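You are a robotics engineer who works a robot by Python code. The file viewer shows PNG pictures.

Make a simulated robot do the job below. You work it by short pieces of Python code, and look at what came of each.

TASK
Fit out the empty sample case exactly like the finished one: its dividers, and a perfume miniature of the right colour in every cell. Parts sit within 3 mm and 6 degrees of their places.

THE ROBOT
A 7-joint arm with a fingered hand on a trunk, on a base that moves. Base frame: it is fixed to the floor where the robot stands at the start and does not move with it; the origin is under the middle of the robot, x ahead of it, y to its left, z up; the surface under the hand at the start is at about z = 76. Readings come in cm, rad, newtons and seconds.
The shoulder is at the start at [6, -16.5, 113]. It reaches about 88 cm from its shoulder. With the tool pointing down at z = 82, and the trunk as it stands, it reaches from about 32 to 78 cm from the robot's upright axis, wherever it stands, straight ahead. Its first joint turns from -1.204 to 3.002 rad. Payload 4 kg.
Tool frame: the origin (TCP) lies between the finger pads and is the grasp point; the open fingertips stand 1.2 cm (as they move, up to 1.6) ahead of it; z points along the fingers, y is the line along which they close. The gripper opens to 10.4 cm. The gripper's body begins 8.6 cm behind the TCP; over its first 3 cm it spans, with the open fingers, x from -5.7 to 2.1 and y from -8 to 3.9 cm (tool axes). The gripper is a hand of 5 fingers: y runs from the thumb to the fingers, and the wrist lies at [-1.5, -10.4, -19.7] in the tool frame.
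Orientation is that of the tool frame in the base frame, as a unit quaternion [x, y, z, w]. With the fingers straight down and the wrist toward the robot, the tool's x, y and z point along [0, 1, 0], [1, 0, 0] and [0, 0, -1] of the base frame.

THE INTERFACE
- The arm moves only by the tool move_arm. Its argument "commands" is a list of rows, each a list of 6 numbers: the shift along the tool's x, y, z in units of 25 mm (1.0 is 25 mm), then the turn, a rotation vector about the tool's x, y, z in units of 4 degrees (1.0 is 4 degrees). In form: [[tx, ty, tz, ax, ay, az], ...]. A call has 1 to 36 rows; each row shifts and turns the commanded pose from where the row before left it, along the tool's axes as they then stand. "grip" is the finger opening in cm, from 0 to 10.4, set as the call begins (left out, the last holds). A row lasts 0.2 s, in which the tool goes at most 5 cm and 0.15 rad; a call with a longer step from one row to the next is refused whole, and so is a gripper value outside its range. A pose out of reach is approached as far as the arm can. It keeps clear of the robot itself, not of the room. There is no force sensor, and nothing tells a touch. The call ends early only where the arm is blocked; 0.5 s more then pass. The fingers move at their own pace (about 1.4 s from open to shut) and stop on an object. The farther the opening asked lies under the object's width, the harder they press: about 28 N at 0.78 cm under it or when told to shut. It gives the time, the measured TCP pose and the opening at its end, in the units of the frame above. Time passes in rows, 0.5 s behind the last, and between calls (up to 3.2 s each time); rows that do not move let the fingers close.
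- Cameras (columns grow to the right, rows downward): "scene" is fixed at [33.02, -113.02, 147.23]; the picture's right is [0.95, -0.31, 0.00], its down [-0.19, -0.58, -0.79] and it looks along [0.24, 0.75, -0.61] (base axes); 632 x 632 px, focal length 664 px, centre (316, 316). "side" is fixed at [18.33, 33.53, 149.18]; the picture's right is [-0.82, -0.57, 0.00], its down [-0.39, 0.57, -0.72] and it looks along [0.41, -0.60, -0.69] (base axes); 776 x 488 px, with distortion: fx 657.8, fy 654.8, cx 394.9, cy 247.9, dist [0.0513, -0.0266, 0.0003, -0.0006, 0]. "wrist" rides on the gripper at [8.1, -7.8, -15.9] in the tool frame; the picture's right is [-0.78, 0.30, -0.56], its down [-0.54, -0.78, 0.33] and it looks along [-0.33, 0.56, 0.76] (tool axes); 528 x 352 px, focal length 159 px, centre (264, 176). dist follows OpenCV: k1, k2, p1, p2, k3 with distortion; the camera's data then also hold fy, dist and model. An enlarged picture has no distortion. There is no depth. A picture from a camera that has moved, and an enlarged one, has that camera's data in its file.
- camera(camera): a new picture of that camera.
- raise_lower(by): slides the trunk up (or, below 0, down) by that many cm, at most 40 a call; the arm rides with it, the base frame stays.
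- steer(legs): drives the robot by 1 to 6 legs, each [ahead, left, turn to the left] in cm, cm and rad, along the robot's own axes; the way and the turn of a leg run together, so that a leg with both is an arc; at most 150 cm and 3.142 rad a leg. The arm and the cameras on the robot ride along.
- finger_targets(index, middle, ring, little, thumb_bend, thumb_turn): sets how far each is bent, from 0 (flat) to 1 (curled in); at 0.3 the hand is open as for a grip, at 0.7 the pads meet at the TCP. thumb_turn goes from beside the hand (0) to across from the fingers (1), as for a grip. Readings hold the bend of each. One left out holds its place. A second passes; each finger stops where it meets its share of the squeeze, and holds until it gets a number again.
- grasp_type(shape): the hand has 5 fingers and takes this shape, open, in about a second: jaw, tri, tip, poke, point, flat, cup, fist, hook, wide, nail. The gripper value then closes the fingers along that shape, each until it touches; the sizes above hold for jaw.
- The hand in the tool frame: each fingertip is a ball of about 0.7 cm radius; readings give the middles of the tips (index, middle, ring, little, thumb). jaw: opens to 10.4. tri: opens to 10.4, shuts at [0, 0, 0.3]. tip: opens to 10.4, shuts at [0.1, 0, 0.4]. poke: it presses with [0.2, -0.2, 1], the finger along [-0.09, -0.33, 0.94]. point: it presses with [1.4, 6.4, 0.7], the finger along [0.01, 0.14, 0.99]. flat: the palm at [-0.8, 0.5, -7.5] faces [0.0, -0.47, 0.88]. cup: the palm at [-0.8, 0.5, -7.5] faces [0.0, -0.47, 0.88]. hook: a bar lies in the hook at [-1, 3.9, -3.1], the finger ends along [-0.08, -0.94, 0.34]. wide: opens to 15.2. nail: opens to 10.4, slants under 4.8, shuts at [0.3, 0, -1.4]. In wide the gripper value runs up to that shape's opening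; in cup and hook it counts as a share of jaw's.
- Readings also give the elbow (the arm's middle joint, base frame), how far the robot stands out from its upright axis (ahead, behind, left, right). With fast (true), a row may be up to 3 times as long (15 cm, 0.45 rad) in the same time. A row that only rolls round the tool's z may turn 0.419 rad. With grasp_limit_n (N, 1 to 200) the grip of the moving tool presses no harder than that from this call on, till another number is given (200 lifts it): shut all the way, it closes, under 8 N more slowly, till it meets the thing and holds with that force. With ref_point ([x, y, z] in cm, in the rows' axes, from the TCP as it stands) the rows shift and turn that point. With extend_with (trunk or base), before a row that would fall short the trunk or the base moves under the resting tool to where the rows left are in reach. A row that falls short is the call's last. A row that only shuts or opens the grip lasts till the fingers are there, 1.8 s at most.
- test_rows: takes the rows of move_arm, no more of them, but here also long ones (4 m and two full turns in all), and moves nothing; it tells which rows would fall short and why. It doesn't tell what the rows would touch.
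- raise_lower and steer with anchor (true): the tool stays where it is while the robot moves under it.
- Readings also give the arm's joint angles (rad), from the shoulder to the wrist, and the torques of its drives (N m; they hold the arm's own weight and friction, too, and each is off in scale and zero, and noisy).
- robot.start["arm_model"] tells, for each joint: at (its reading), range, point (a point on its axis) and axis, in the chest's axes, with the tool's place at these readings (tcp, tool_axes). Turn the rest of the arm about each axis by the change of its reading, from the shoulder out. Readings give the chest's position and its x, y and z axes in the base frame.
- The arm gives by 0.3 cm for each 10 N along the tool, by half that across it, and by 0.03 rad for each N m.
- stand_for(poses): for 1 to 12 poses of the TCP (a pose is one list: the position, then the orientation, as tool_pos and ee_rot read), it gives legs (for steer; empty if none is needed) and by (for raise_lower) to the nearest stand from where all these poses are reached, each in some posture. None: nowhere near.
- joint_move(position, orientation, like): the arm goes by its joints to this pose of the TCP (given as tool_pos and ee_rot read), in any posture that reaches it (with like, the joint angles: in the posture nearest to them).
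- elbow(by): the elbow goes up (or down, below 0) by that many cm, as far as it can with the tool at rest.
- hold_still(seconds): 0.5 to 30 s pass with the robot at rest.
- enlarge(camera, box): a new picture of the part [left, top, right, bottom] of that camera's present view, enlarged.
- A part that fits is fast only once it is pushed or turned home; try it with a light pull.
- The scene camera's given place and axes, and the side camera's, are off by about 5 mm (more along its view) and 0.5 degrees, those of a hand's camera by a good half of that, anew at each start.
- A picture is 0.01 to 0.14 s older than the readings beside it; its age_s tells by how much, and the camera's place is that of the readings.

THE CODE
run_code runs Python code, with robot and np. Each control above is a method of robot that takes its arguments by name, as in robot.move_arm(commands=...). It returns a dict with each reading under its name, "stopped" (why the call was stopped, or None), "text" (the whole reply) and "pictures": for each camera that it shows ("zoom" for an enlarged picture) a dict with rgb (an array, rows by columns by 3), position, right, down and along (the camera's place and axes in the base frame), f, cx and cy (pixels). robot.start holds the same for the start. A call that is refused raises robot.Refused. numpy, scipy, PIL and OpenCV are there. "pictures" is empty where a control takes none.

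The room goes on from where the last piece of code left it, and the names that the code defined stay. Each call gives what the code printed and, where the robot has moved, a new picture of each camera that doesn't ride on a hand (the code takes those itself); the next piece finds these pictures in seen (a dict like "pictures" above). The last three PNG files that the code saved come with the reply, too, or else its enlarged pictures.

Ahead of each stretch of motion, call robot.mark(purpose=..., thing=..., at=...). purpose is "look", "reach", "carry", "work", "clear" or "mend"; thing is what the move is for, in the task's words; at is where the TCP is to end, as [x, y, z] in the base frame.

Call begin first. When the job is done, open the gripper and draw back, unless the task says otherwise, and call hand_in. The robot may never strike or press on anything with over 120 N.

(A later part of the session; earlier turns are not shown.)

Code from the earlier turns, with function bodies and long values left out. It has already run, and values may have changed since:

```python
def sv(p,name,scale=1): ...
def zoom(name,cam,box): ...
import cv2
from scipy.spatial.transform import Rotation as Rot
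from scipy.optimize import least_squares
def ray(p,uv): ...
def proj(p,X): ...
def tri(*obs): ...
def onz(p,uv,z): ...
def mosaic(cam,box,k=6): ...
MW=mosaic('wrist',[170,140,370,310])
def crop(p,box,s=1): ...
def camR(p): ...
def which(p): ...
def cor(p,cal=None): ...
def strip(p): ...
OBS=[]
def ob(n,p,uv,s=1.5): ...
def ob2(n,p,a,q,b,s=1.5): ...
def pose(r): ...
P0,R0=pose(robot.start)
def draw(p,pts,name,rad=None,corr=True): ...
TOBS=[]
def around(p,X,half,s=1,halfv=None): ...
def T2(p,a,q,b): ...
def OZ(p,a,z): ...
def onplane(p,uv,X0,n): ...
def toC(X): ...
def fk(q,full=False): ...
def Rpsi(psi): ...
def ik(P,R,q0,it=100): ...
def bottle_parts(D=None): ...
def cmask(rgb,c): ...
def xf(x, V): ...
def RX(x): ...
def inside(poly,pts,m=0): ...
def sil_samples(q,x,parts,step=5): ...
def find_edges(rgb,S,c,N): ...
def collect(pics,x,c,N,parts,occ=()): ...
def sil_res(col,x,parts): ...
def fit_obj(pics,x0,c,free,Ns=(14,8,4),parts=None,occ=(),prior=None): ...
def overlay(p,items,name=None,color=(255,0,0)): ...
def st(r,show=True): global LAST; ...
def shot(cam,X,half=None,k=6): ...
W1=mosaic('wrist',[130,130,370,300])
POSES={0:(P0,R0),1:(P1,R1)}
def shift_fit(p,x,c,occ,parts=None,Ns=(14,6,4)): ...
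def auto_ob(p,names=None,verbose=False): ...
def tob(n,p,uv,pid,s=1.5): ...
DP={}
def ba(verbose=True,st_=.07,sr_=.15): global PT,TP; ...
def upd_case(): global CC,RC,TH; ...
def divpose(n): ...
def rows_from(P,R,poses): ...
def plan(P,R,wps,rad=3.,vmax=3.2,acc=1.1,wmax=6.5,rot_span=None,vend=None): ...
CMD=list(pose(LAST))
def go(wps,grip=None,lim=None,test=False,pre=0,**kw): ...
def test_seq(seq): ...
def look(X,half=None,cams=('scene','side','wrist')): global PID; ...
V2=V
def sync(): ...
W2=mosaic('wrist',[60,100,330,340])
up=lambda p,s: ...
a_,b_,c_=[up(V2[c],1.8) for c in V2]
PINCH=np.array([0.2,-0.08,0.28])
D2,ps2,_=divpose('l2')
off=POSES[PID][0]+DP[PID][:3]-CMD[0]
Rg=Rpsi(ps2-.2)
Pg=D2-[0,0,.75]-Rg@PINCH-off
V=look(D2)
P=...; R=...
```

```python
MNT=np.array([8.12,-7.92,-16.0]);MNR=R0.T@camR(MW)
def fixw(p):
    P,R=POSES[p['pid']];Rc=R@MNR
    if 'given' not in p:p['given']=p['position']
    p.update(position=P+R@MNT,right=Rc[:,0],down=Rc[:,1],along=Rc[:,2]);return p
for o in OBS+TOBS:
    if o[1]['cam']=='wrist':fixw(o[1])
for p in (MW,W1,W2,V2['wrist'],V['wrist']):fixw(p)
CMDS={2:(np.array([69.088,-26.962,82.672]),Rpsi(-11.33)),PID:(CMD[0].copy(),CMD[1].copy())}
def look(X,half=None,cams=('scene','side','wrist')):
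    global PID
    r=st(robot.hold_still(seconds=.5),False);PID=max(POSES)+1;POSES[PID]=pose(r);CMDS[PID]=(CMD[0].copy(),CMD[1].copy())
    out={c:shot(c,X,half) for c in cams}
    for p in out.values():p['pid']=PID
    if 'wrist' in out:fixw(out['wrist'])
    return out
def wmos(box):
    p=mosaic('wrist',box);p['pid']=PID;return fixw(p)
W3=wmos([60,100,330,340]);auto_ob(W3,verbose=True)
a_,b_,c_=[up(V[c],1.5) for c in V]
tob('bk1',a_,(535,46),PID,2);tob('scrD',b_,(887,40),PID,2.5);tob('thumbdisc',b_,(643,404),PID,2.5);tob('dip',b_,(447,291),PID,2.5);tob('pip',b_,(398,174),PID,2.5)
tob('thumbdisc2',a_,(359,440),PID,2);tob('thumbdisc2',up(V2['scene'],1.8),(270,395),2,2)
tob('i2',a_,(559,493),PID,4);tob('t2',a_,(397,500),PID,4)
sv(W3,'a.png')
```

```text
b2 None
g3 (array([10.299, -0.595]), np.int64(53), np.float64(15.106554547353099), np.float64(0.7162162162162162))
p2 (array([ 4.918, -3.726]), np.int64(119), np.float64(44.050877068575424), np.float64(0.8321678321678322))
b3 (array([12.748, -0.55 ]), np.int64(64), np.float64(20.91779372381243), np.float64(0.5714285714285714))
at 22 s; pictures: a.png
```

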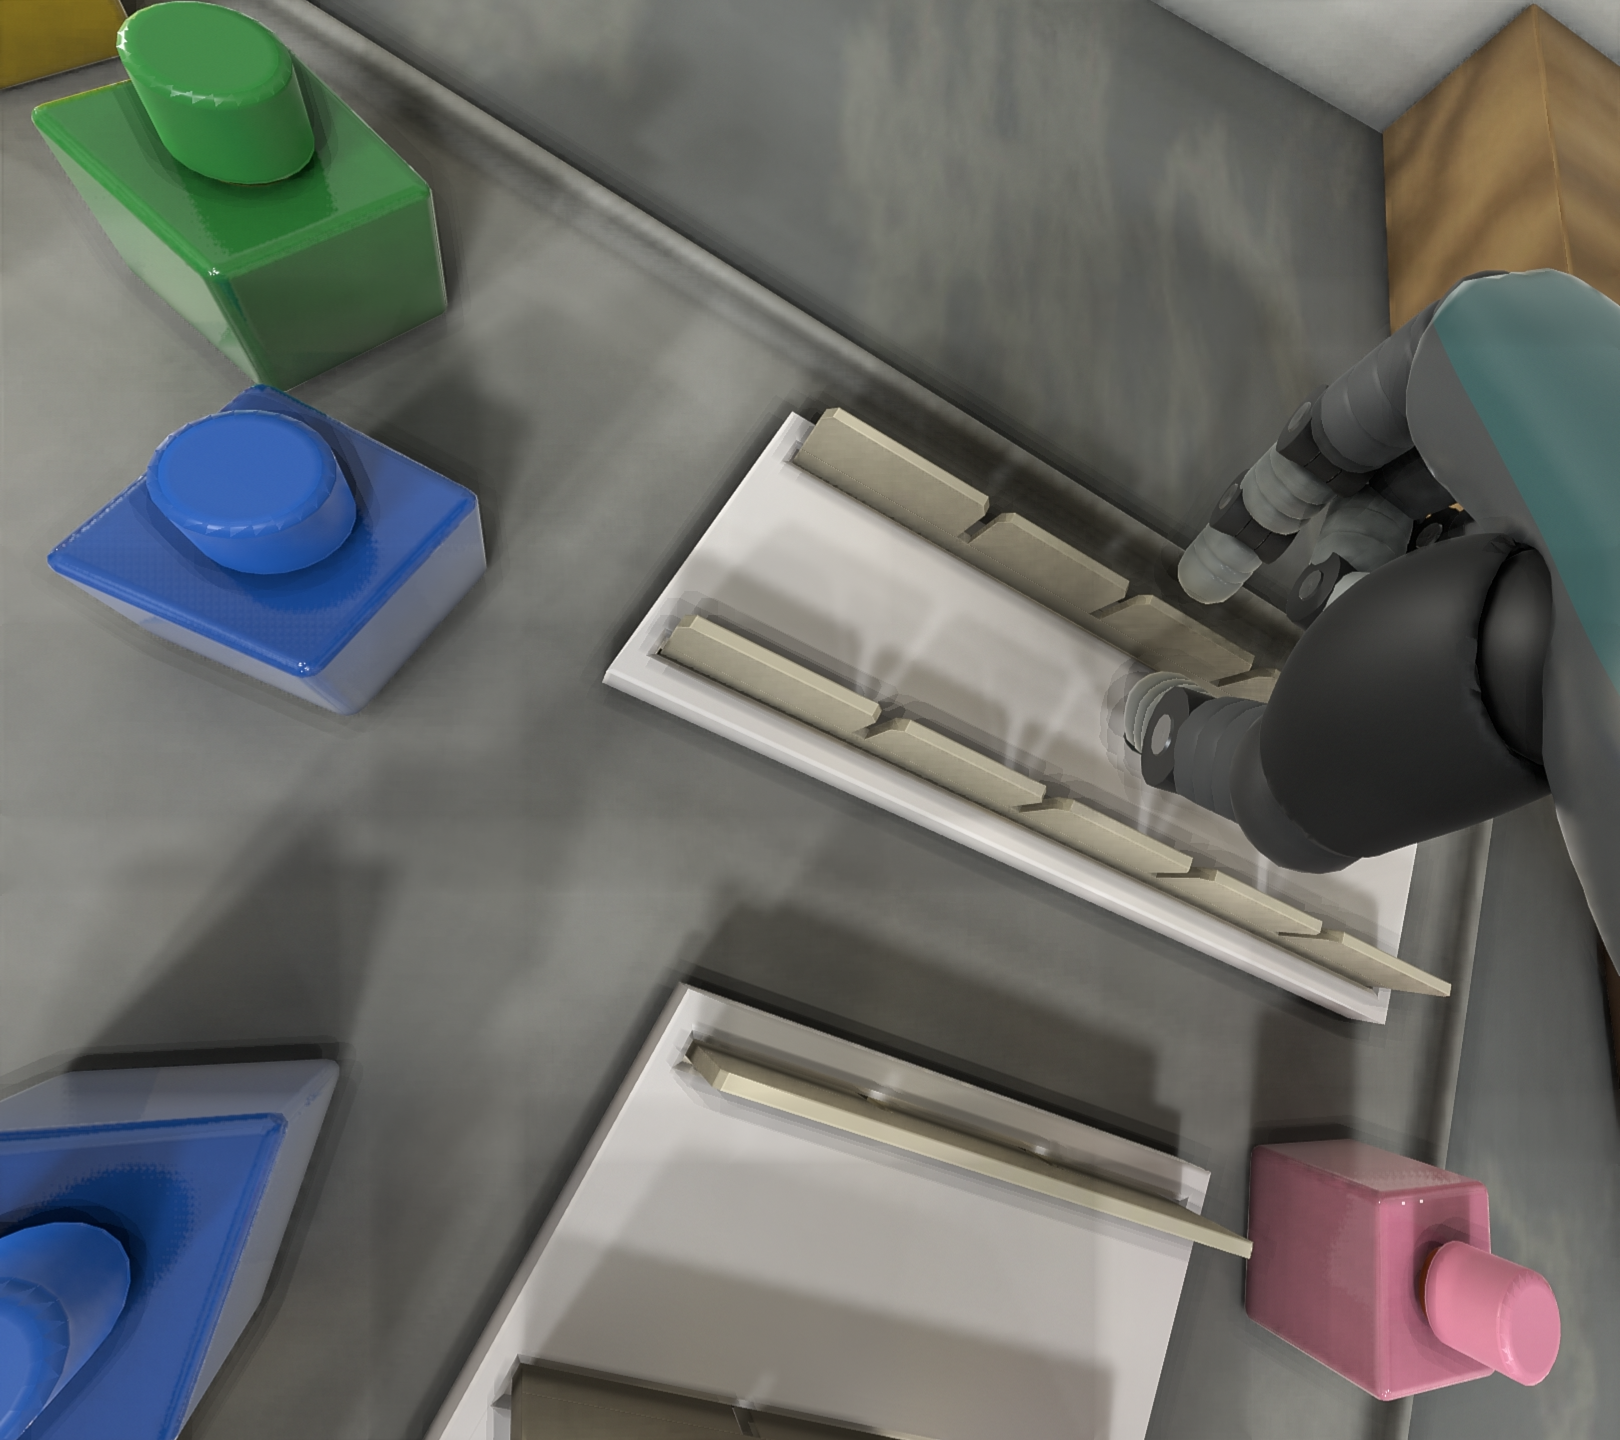

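```python
for n,a in [('l2f',(834,412)),('l1f',(692,621)),('l1n',(1450,991)),('rk_a',(604,680)),('rk_b',(1385,1023)),('rk_e',(685,984)),('s4f',(723,1081)),('s4n',(1252,1250))]: ob(n,W3,a,2.5)
ba(st_=.1);upd_case()
def truepose(k): return POSES[k][0]+DP[k][:3],Rot.from_rotvec(np.radians(DP[k][3:])).as_matrix()@POSES[k][1]
def cmp(k):
    P,R=truepose(k);print(k,'true',P,'-cmd',P-CMDS[k][0],np.degrees(Rot.from_matrix(R@CMDS[k][1].T).as_rotvec()),'-read',DP[k])
cmp(2);cmp(3)
P,R=truepose(3);D2,ps2,_=divpose('l2');print(D2,ps2,(D2-P)@R,(TP['i2']+TP['t2'])/2)
for p in (MW,W1,W2,W3):
    P,R=truepose(p['pid']);print((p['given']-P)@R)
```

```text
[[-0.209 -0.214 -1.336  0.063 -0.136 -0.132]
 [-0.082  0.168  0.517  0.19   0.071 -0.331]
 [ 0.049 -0.034  0.212 -0.007  0.24   0.038]]
rms 0.4010788447105897 cFL [ 57.653 -45.106  79.38 ] sd [0.118 0.148 0.119]
pose deltas
 [[-0.007 -0.091  0.053 -0.071 -0.015  0.071]
 [ 0.02   0.039 -0.042 -0.012  0.034 -0.064]
 [ 0.082 -0.004  0.032  0.006  0.001 -0.071]
 [-0.064  0.035 -0.05  -0.014 -0.076  0.002]]
{'bk1': array([ -2.204,   0.011, -11.456]), 'dip': array([ 1.   ,  2.451, -0.917]), 'i2': array([0.177, 1.488, 0.402]), 'pip': array([ 1.227,  3.332, -3.188]), 'scrD': array([ -0.21 ,  -7.824, -11.615]), 'scrW': array([  1.595,  -5.884, -13.047]), 't2': array([ 0.183, -1.689,  0.357]), 'thumbdisc': array([ 0.976, -2.785, -1.607]), 'thumbdisc2': array([-0.184, -2.482, -1.479])}
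rk_c side [0.252 5.073]
case [ 64.022 -53.154  79.388] 7.335984437018084
2 true [ 69.002 -26.804  82.642] -cmd [-0.086  0.158 -0.03 ] [0.256 0.058 0.224] -read [ 0.082 -0.004  0.032  0.006  0.001 -0.071]
3 true [ 69.366 -27.435  79.79 ] -cmd [-0.033  0.099  0.007] [ 0.341  0.214 -0.032] -read [-0.064  0.035 -0.05  -0.014 -0.076  0.002]
[ 69.253 -27.194  80.104] -11.351138347363644 [ 0.215 -0.161 -0.313] [ 0.18  -0.101  0.379]
[  8.151  -7.995 -15.957]
[  8.103  -7.809 -15.996]
[  8.124  -7.962 -16.059]
[  8.088  -7.945 -16.021]
at 22 s; pictures: none, as the robot has not moved
```

```python
def grip(g,lim=None,n=1):
    a={} if lim is None else {'grasp_limit_n':lim}
    return st(robot.move_arm(commands=[[0]*6]*n,grip=g,**a))
grip(0,12)
V=look(D2)
for c,n in zip(V,'abc'): sv(up(V[c],1.5),n+'.png')
print(LAST['opening'],LAST['fingertips'])
```

```text
t 23.4 P [ 69.43 -27.63  79.76] psi -11.61 zdir [-0.306  0.194] open 0.13 stopped None 
 q [1.456, 0.588, -1.812, 1.667, -2.379, 1.183, -1.592] tau [16.66, 0.48, 10.09, 0.73, -0.65, -0.2, -0.02] 
 tips [[0.47, 0.4, 0.43], [-0.96, -0.39, -4.95], [-2.5, -0.66, -5.8], [-3.63, -0.73, -6.38], [0.11, -0.77, 0.27]] [0.71, 0.94, 0.97, 0.98, 0.68, 1.0]
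0.13 [[0.78, 0.26, 0.41], [-0.92, -0.29, -5.34], [-2.5, -0.66, -6.27], [-3.6, -0.69, -6.83], [0.05, -0.85, 0.27]]
at 24 s; pictures: scene, side, a.png, b.png, c.png
```

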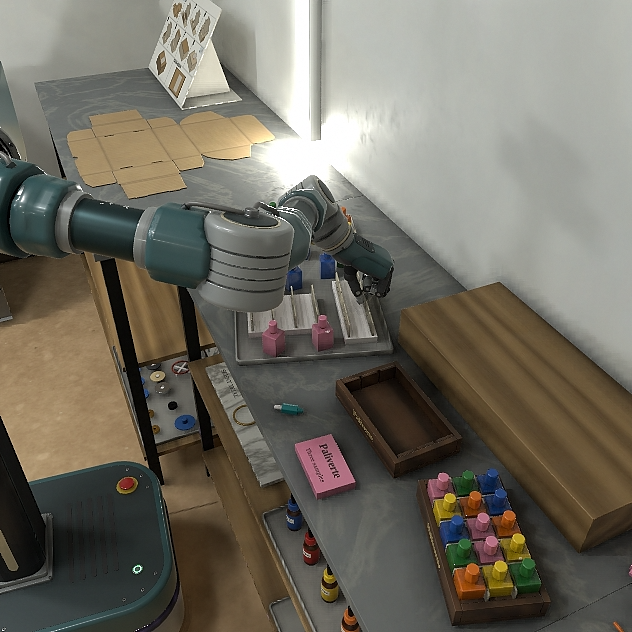

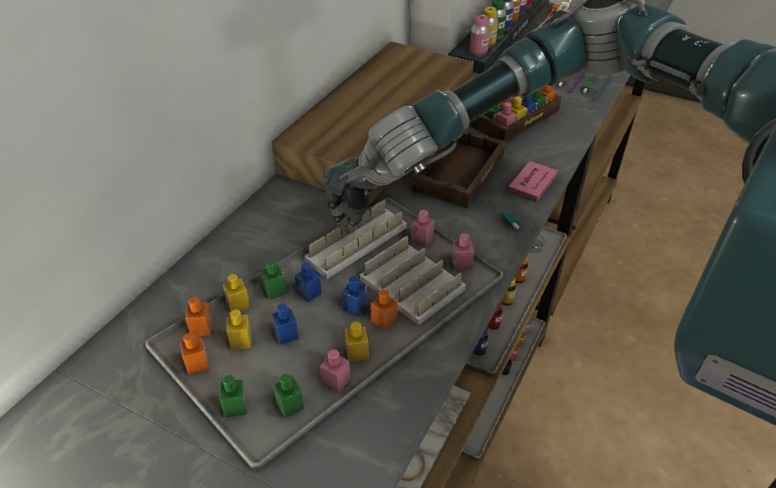

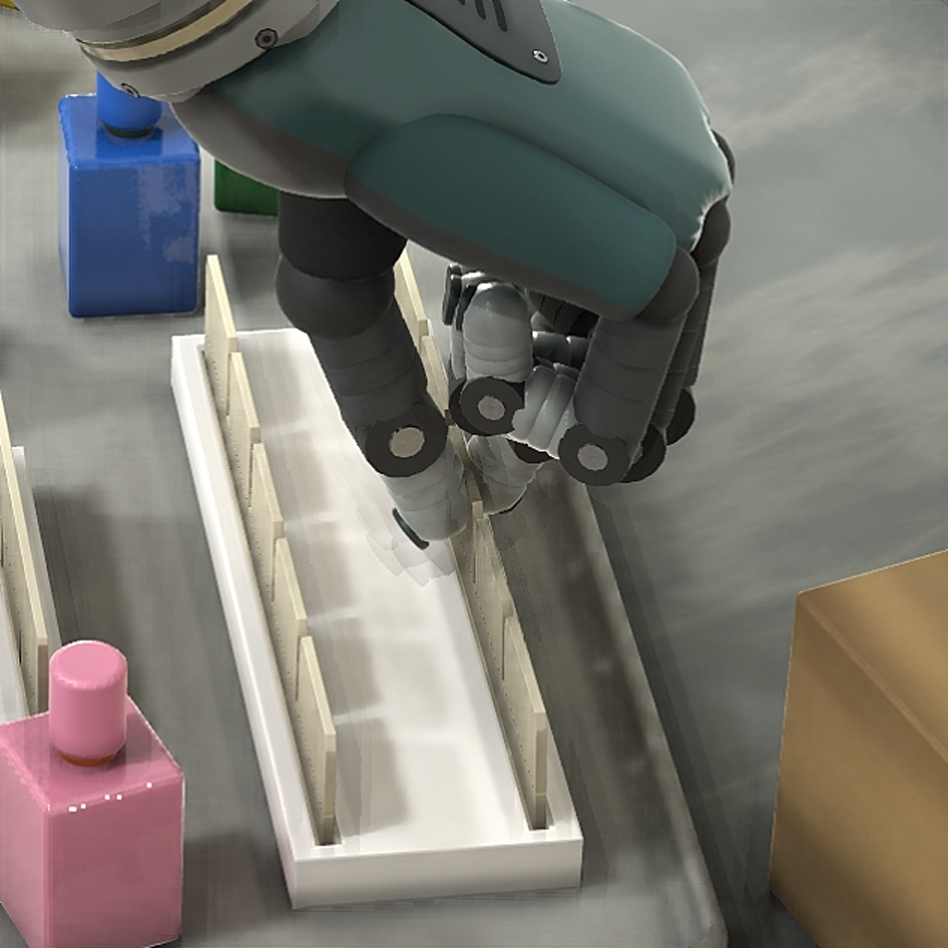

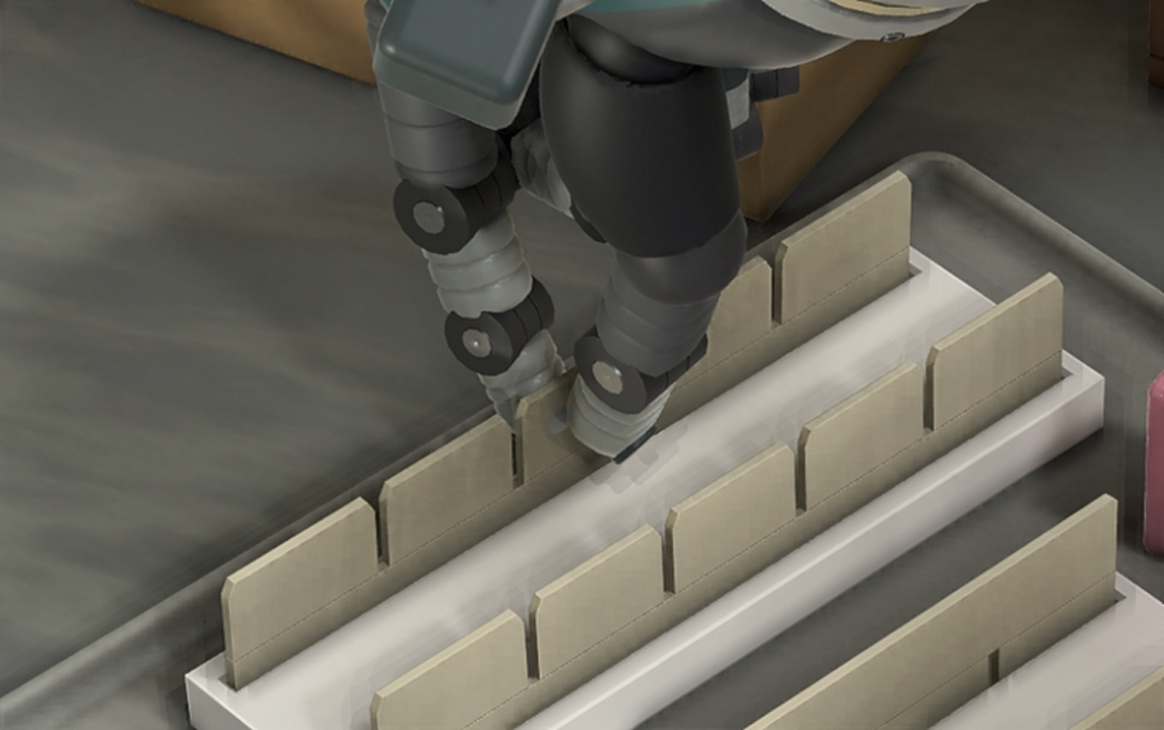

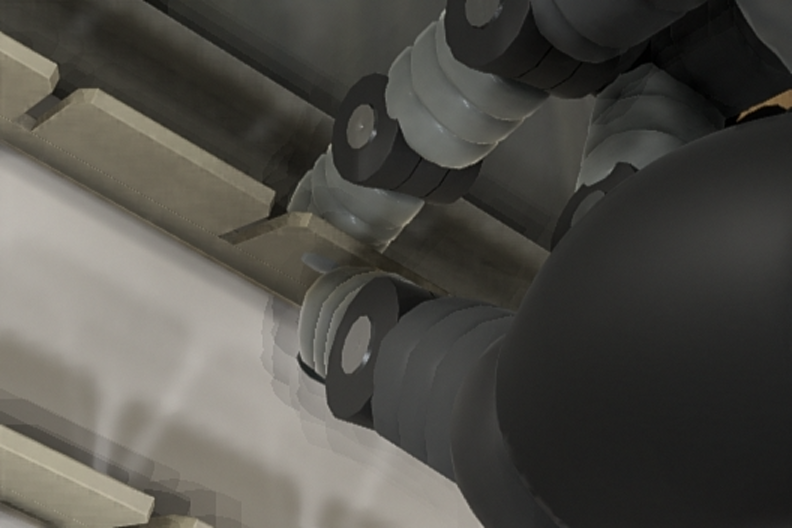

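```python
r=st(robot.hold_still(seconds=.5))
```

```text
t 24.4 P [ 69.42 -27.54  79.68] psi -11.61 zdir [-0.128  0.339] open 0.05 stopped None 
 q [1.456, 0.588, -1.812, 1.667, -2.379, 1.185, -1.59] tau [16.67, 0.03, 10.31, 1.18, -0.48, -0.45, -0.05] 
 tips [[0.68, 0.3, 0.44], [-0.94, -0.17, -5.77], [-2.45, -0.63, -6.6], [-3.76, -0.58, -6.98], [0.07, -0.83, 0.25]] [0.71, 1.0, 1.0, 1.0, 0.69, 1.0]
at 24 s; pictures: scene, side
```

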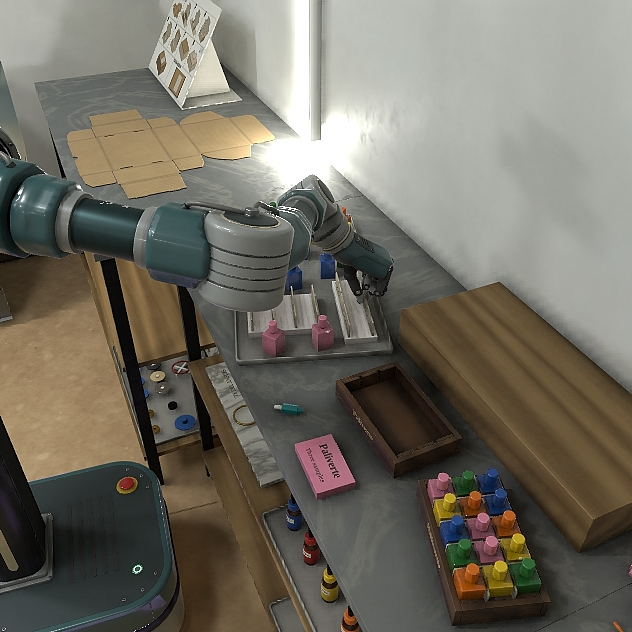

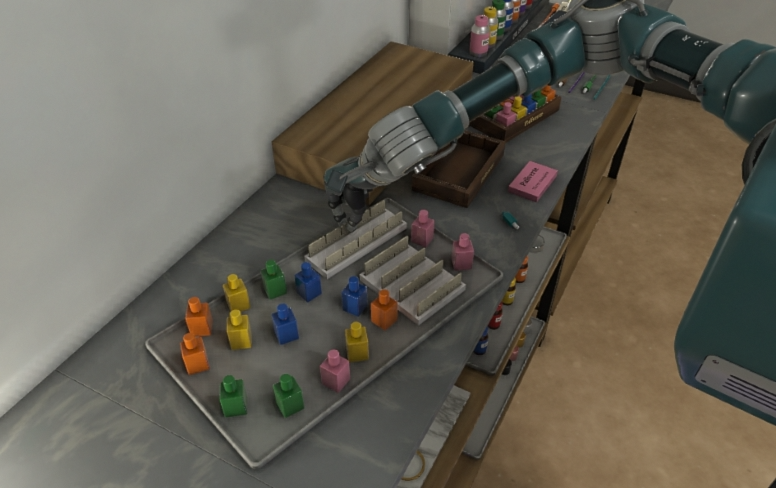

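```python
robot.mark(purpose='mend',thing='long divider',at=[69.4,-27.5,79.8])
grip(0.7)
grip(0.05,6)
V=look(D2)
for c,n in zip(V,'abc'): sv(up(V[c],1.5),n+'.png')
print(LAST['opening'],LAST['fingertips'],LAST['joint torques'])
```

```text
t 25.7 P [ 69.31 -27.46  79.84] psi -11.44 zdir [-0.29   0.355] open 0.81 stopped None 
 q [1.456, 0.588, -1.812, 1.667, -2.379, 1.183, -1.592] tau [17.12, 1.41, 10.13, 0.53, -0.67, 0.11, -0.05] 
 tips [[0.15, 1.0, 0.4], [-0.87, -0.41, -4.92], [-2.58, -0.76, -5.82], [-3.69, -0.75, -6.56], [0.13, -1.14, 0.24]] [0.67, 0.94, 0.97, 0.99, 0.67, 1.0]
t 26.6 P [ 69.32 -27.51  79.85] psi -11.44 zdir [-0.29   0.355] open 0.06 stopped None 
 q [1.456, 0.588, -1.812, 1.667, -2.379, 1.183, -1.592] tau [16.98, 0.9, 10.14, 0.52, -0.68, 0.05, -0.02] 
 tips [[0.03, 0.53, 0.44], [-0.85, -0.34, -4.94], [-2.47, -0.64, -5.76], [-3.58, -0.74, -6.4], [0.01, -0.78, 0.18]] [0.7, 0.94, 0.96, 0.97, 0.69, 1.0]
0.06 [[0.28, 0.45, 0.35], [-0.94, -0.33, -5.41], [-2.5, -0.78, -6.04], [-3.57, -0.77, -6.65], [0.0, -0.81, 0.31]] [17.0, 0.6, 10.13, 0.72, -0.64, 0.04, -0.04]
at 27 s; pictures: scene, side, a.png, b.png, c.png
```

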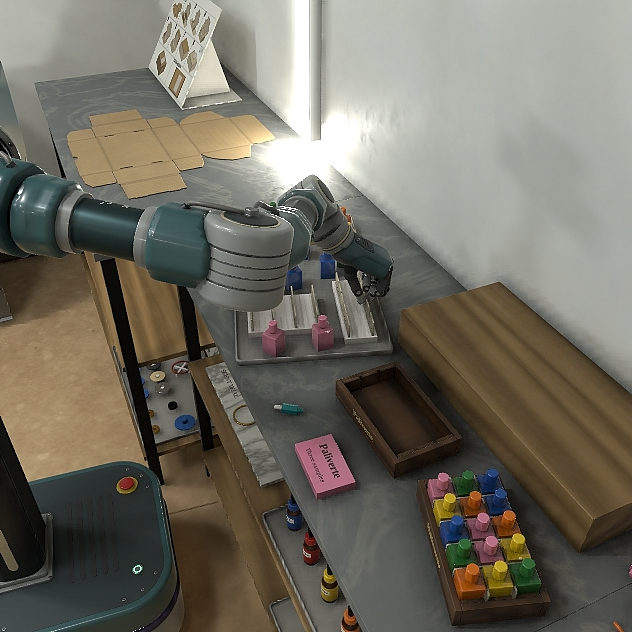

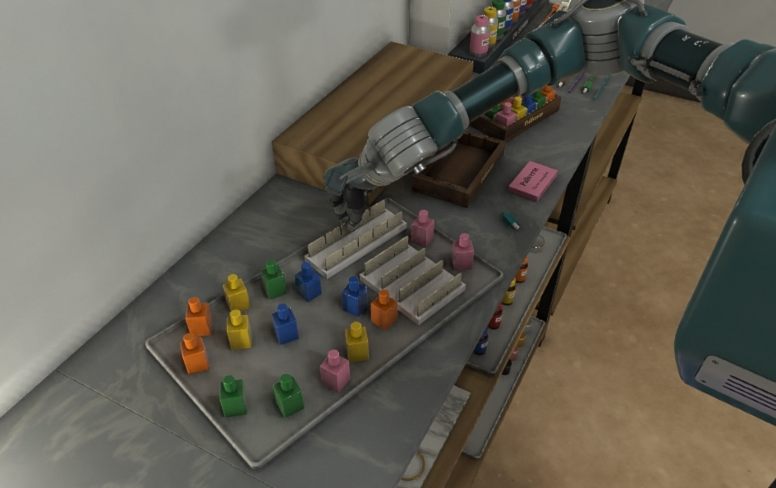

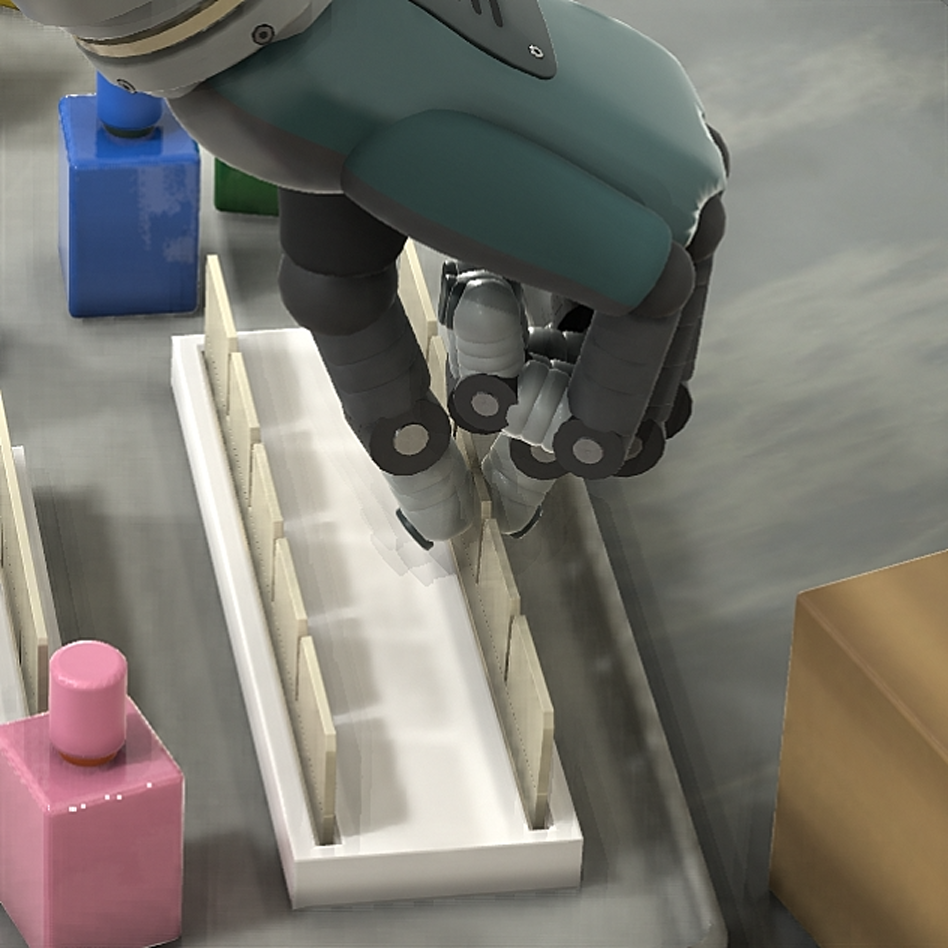

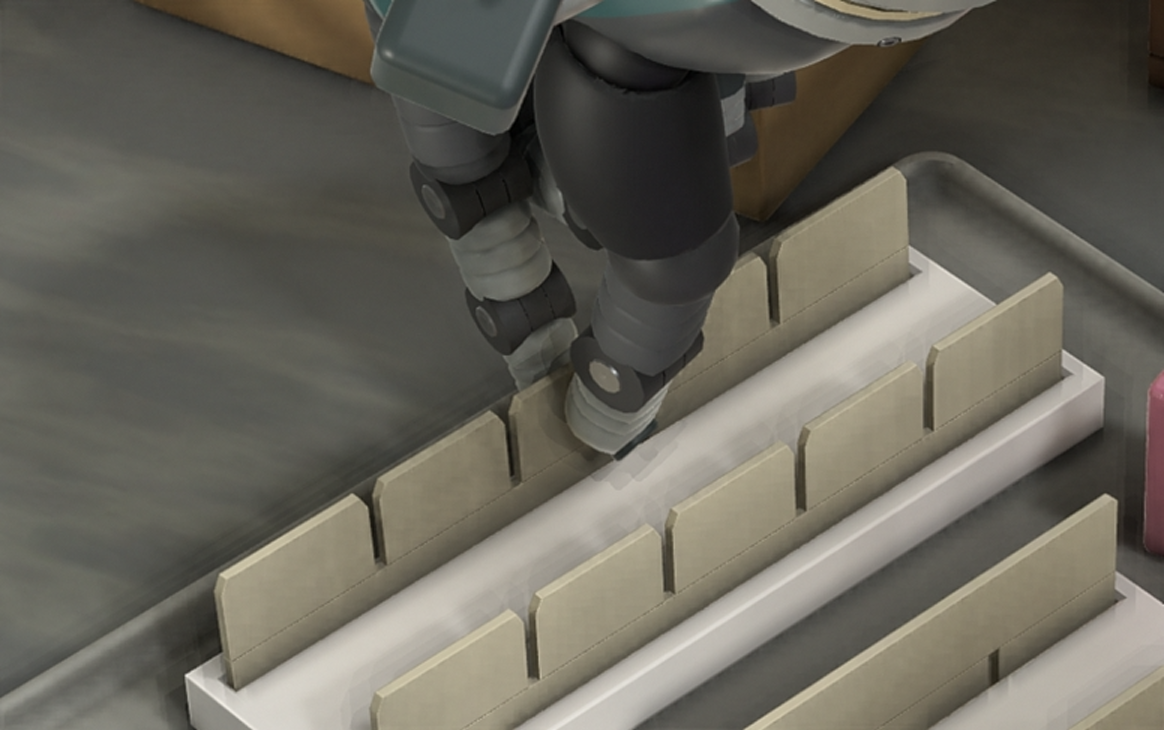

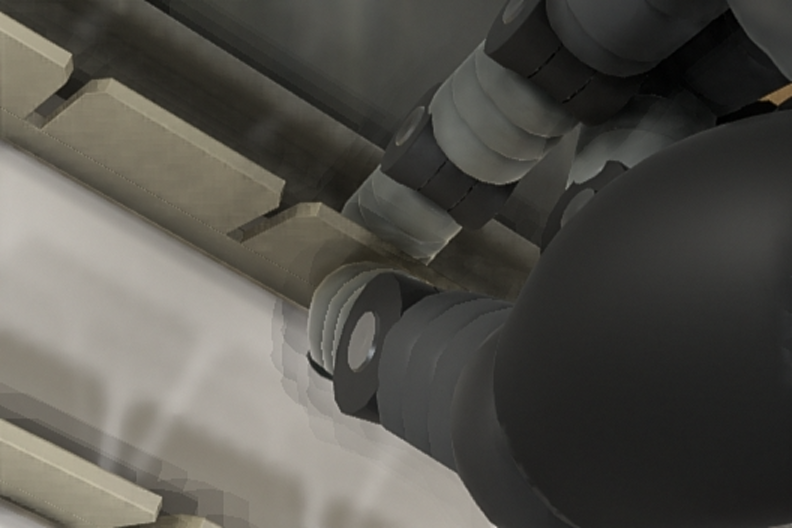

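```python
r=st(robot.hold_still(seconds=1.0))
sv(up(shot('wrist',D2),1.5),'c.png')
```

```text
t 28.1 P [ 69.32 -27.49  79.85] psi -11.44 zdir [-0.29   0.355] open 0.06 stopped None 
 q [1.456, 0.588, -1.812, 1.667, -2.379, 1.183, -1.592] tau [17.06, 0.66, 10.06, 0.69, -0.65, 0.0, -0.04] 
 tips [[0.28, 0.45, 0.35], [-0.96, -0.21, -5.91], [-2.54, -0.56, -6.4], [-3.73, -0.61, -7.08], [0.0, -0.81, 0.31]] [0.7, 1.0, 1.0, 1.0, 0.69, 1.0]
at 28 s; pictures: scene, side, c.png
```

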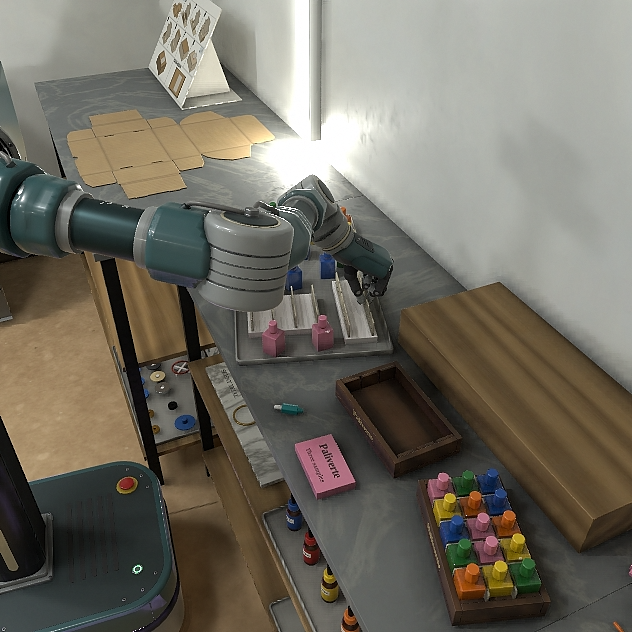

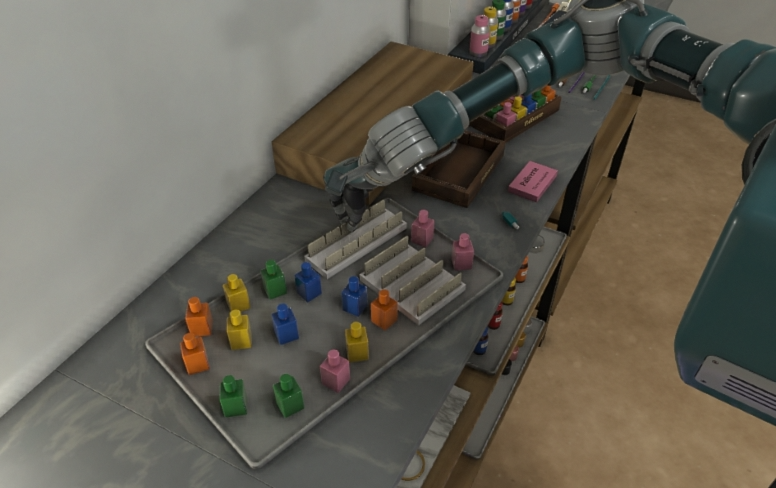

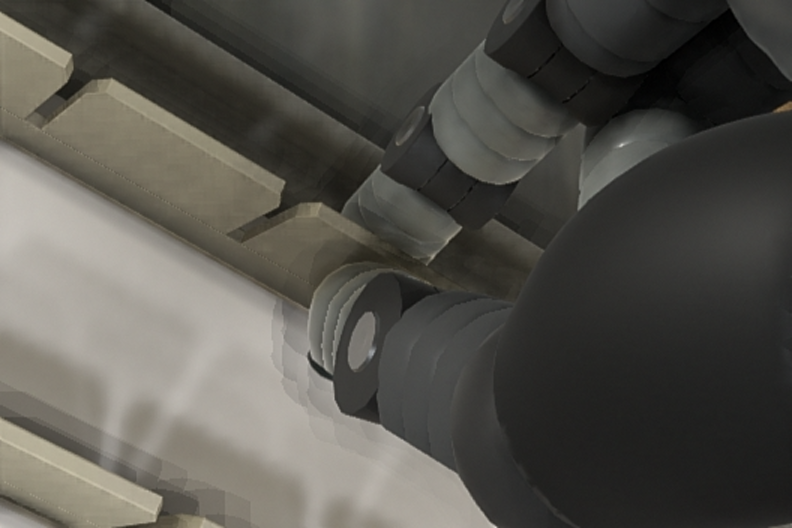

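```python
robot.mark(purpose='carry',thing='long divider',at=[65.5,-53.0,80.3])
r=go([(CMD[0]+[0,0,4.5],CMD[1])],vmax=1.2,acc=.4)
V=look(D2+[0,0,3],10,cams=('scene','side'));V['wrist']=wmos([150,130,340,290])
for c,n in zip(V,'abc'): sv(up(V[c],1.3),n+'.png')
```

```text
t 30.1 P [ 69.4  -27.61  84.33] psi -11.44 zdir [-0.29   0.355] open 0.07 stopped None 
 q [1.529, 0.611, -1.775, 1.716, -2.3, 1.243, -1.634] tau [17.55, 1.16, 10.55, 0.46, -0.64, 0.1, -0.06] 
 tips [[0.28, 0.45, 0.35], [-0.96, -0.21, -5.91], [-2.54, -0.56, -6.4], [-3.73, -0.61, -7.08], [0.0, -0.81, 0.31]] [0.7, 1.0, 1.0, 1.0, 0.69, 1.0]
 rows 8 err [ 0.001 -0.076  0.047] [0.355 0.29  0.127]
at 31 s; pictures: scene, side, a.png, b.png, c.png
```

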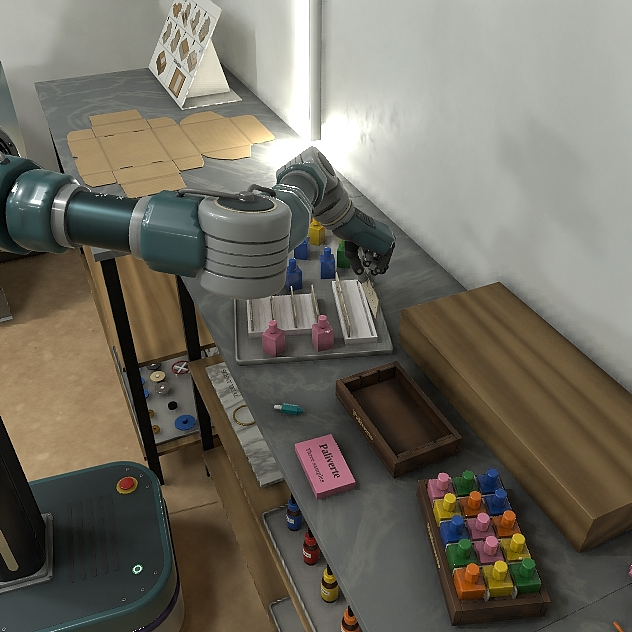

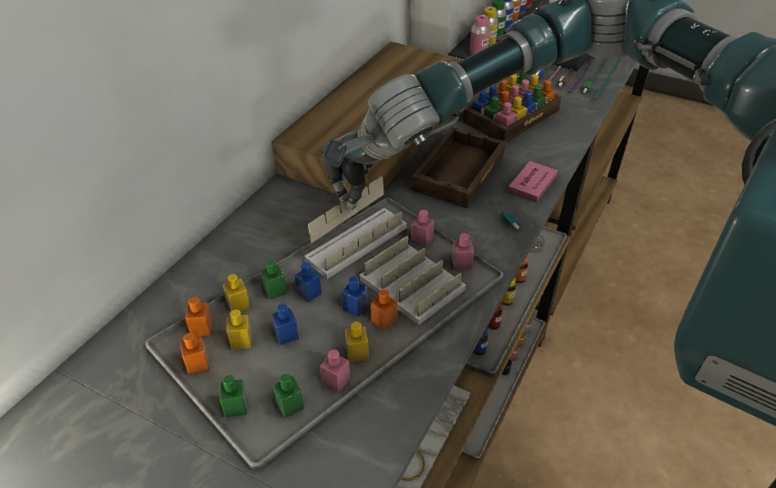

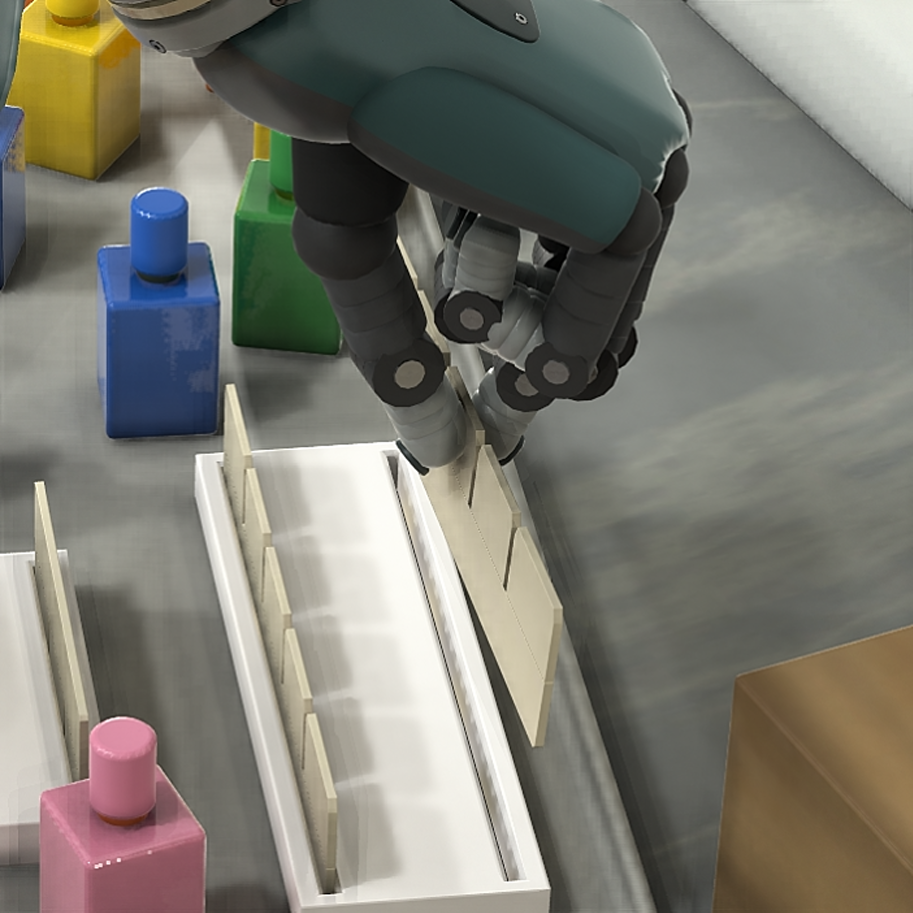

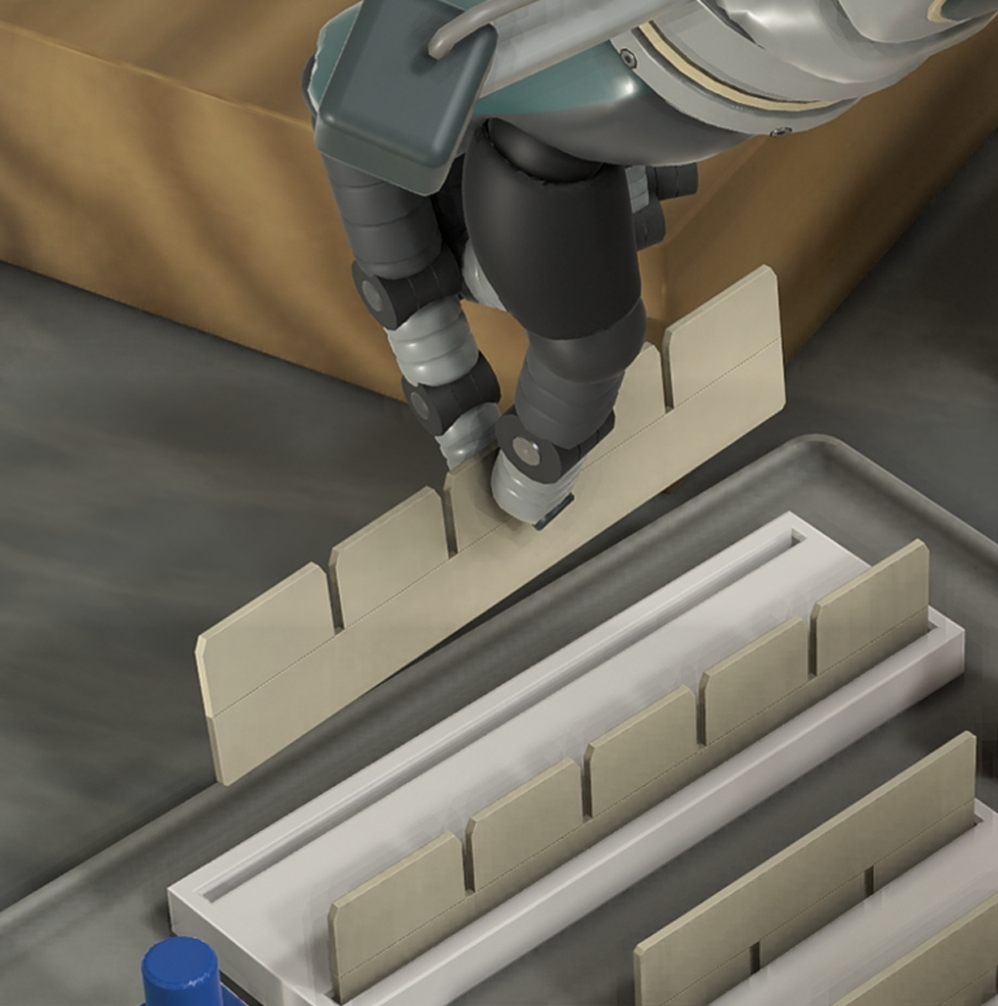

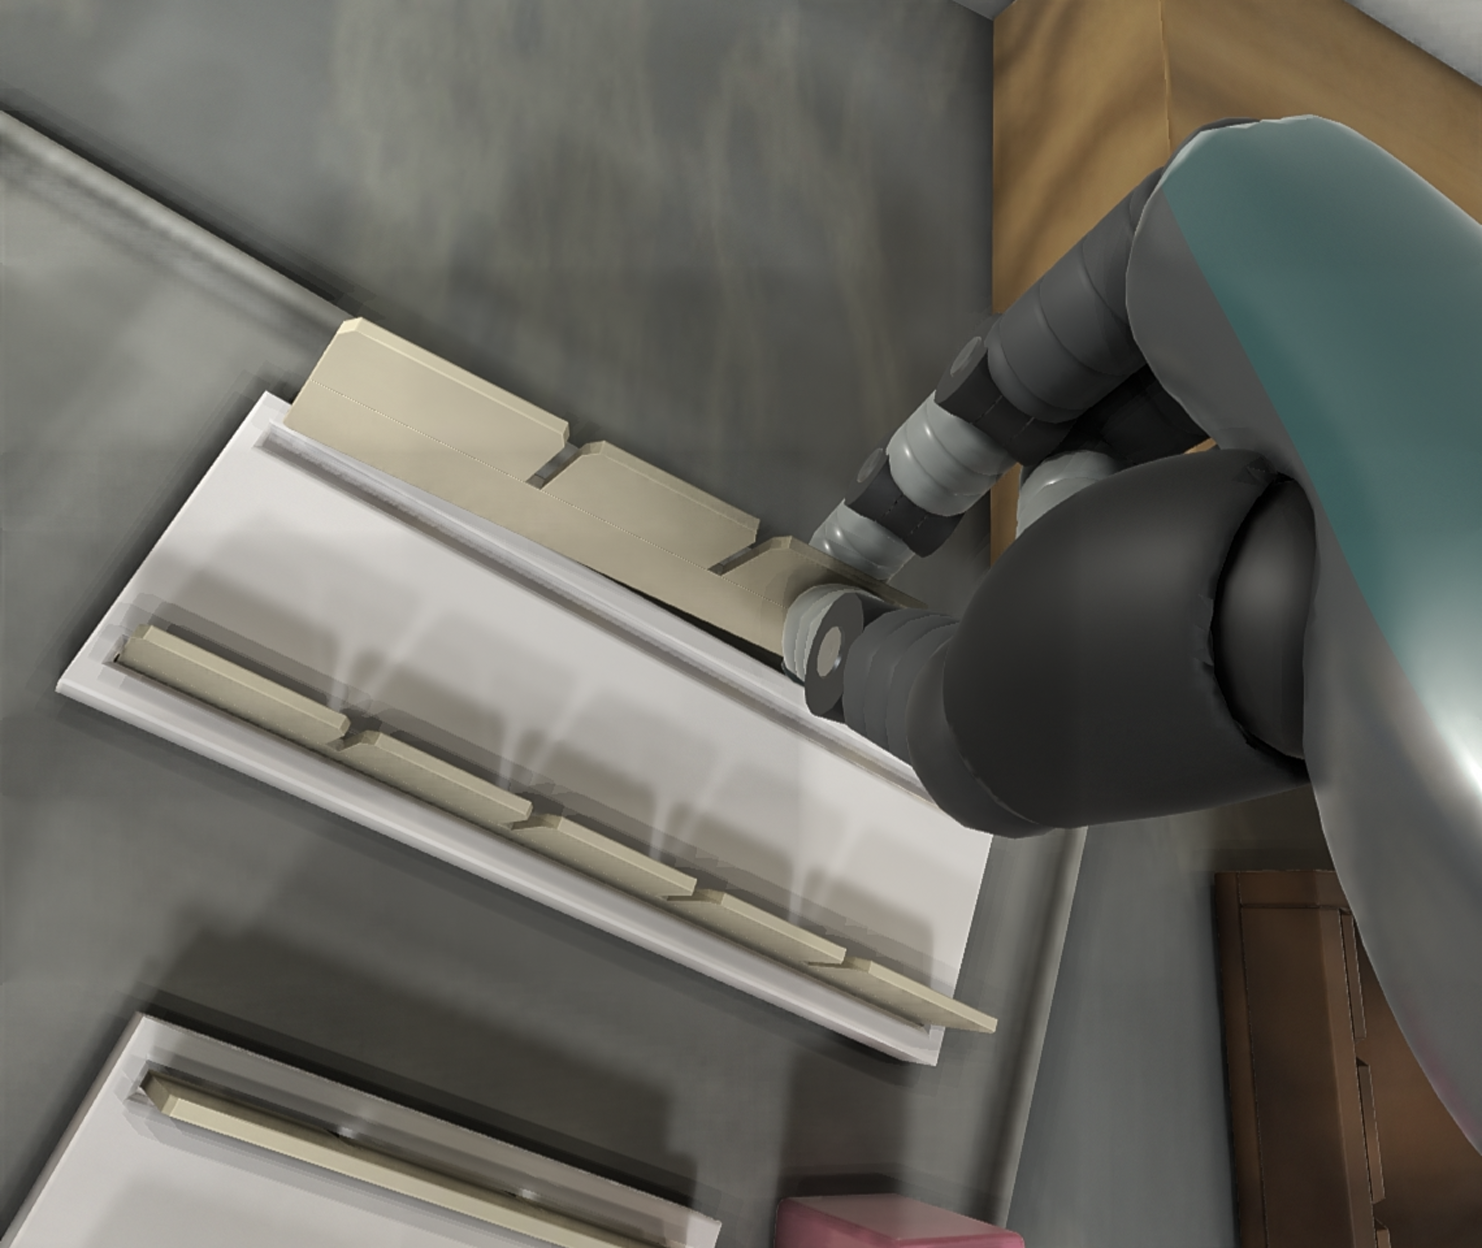

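```python
DV=dict(L=15.9,S=9.05,H=3.55,t=.21,p=3.07,g=.27)
def prism(poly,t): return np.array([[s*t/2,y,z] for y,z in poly for s in(-1,1)])
def long_parts(D=None):
    D=D or DV;h=D['L']/2;H=D['H'];m=H/2;p=D['p'];g=D['g']/2;c=.35;e=.11;k=.2
    out=[prism([(-h+e,0),(h-e,0),(h,c),(h,m),(-h,m),(-h,c)],D['t'])]
    xs=[-h,-1.5*p,-.5*p,.5*p,1.5*p,h]
    for i in range(5):
        a=xs[i]+(g if i else 0);b=xs[i+1]-(g if i<4 else 0);ka=k if i else e;kb=k if i<4 else e
        out.append(prism([(a,m-.2),(b,m-.2),(b,H-c),(b-kb,H),(a+ka,H),(a,H-c)],D['t']))
    return out
def short_parts(D=None):
    D=D or DV;h=D['S']/2;H=D['H'];m=H/2;p=D['p'];g=D['g']/2;c=.35;e=.11;k=.2
    out=[prism([(-h+e,H),(h-e,H),(h,H-c),(h,m),(-h,m),(-h,H-c)],D['t'])]
    xs=[-h,-.5*p,.5*p,h]
    for i in range(3):
        a=xs[i]+(g if i else 0);b=xs[i+1]-(g if i<2 else 0);ka=k if i else e;kb=k if i<2 else e
        out.append(prism([(a,m+.2),(b,m+.2),(b,c),(b-kb,0),(a+ka,0),(a,c)],D['t']))
    return out
def beige(rgb):
    hsv=cv2.cvtColor(np.ascontiguousarray(rgb,np.float32)/255,cv2.COLOR_RGB2HSV)
    return np.clip((20-np.abs(hsv[...,0]-50))/4+.5,0,1)*np.clip((hsv[...,1]-.125)/.03+.5,0,1)*np.clip((.38-hsv[...,1])/.06+.5,0,1)*np.clip((hsv[...,2]-.36)/.06+.5,0,1)
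def fit_pts(obs,x0,free=range(6)):
    free=list(free);x=np.array(x0,float)
    def f(v):
        y=x.copy();y[free]=v
        return np.concatenate([proj(cor(p),xf(y,np.array(m,float)))-np.add(uv,.5) for p,uv,m in obs]+[(y-x0)[free]*.05])
    s=least_squares(f,x[free],loss='soft_l1',f_scale=2);x[free]=s.x;print('pt res',s.fun[:-len(free)].round(1));return x
a_,b_,c_=[up(V[c],1.3) for c in V]
h=7.95
xd=fit_pts([(a_,(558,609),[0,-h+.11,3.55]),(a_,(539,745),[0,-h+.11,0]),(b_,(766,265),[0,-h+.11,3.55]),(b_,(203,635),[0,h-.11,3.55]),(b_,(226,784),[0,h-.11,0]),(b_,(783,408),[-.1,-h+.11,0])],np.array([69.2,-27.2,81.1,0,0,-11.]))
print(xd)
x2,info,col=fit_obj([V['scene'],V['side']],xd,beige,list(range(6)),Ns=(5,3),parts=long_parts());print(x2,info)
for p,n in zip((a_,b_,c_),'abc'): overlay(p,[(x2,long_parts())],n+'.png')
```

```text
pt res [ 1.  -0.1 -1.9  0.3  1.   0.3 -0.6  2.   0.9 -3.1 -2.  -0.4]
[ 69.054 -27.159  81.163   0.613   4.193  -7.131]
[ 69.053 -27.158  81.141   0.47    4.366  -7.345] {'n': [106, 214], 'inl': 305, 'med': 0.18}
at 31 s; pictures: a.png, b.png, c.png
```

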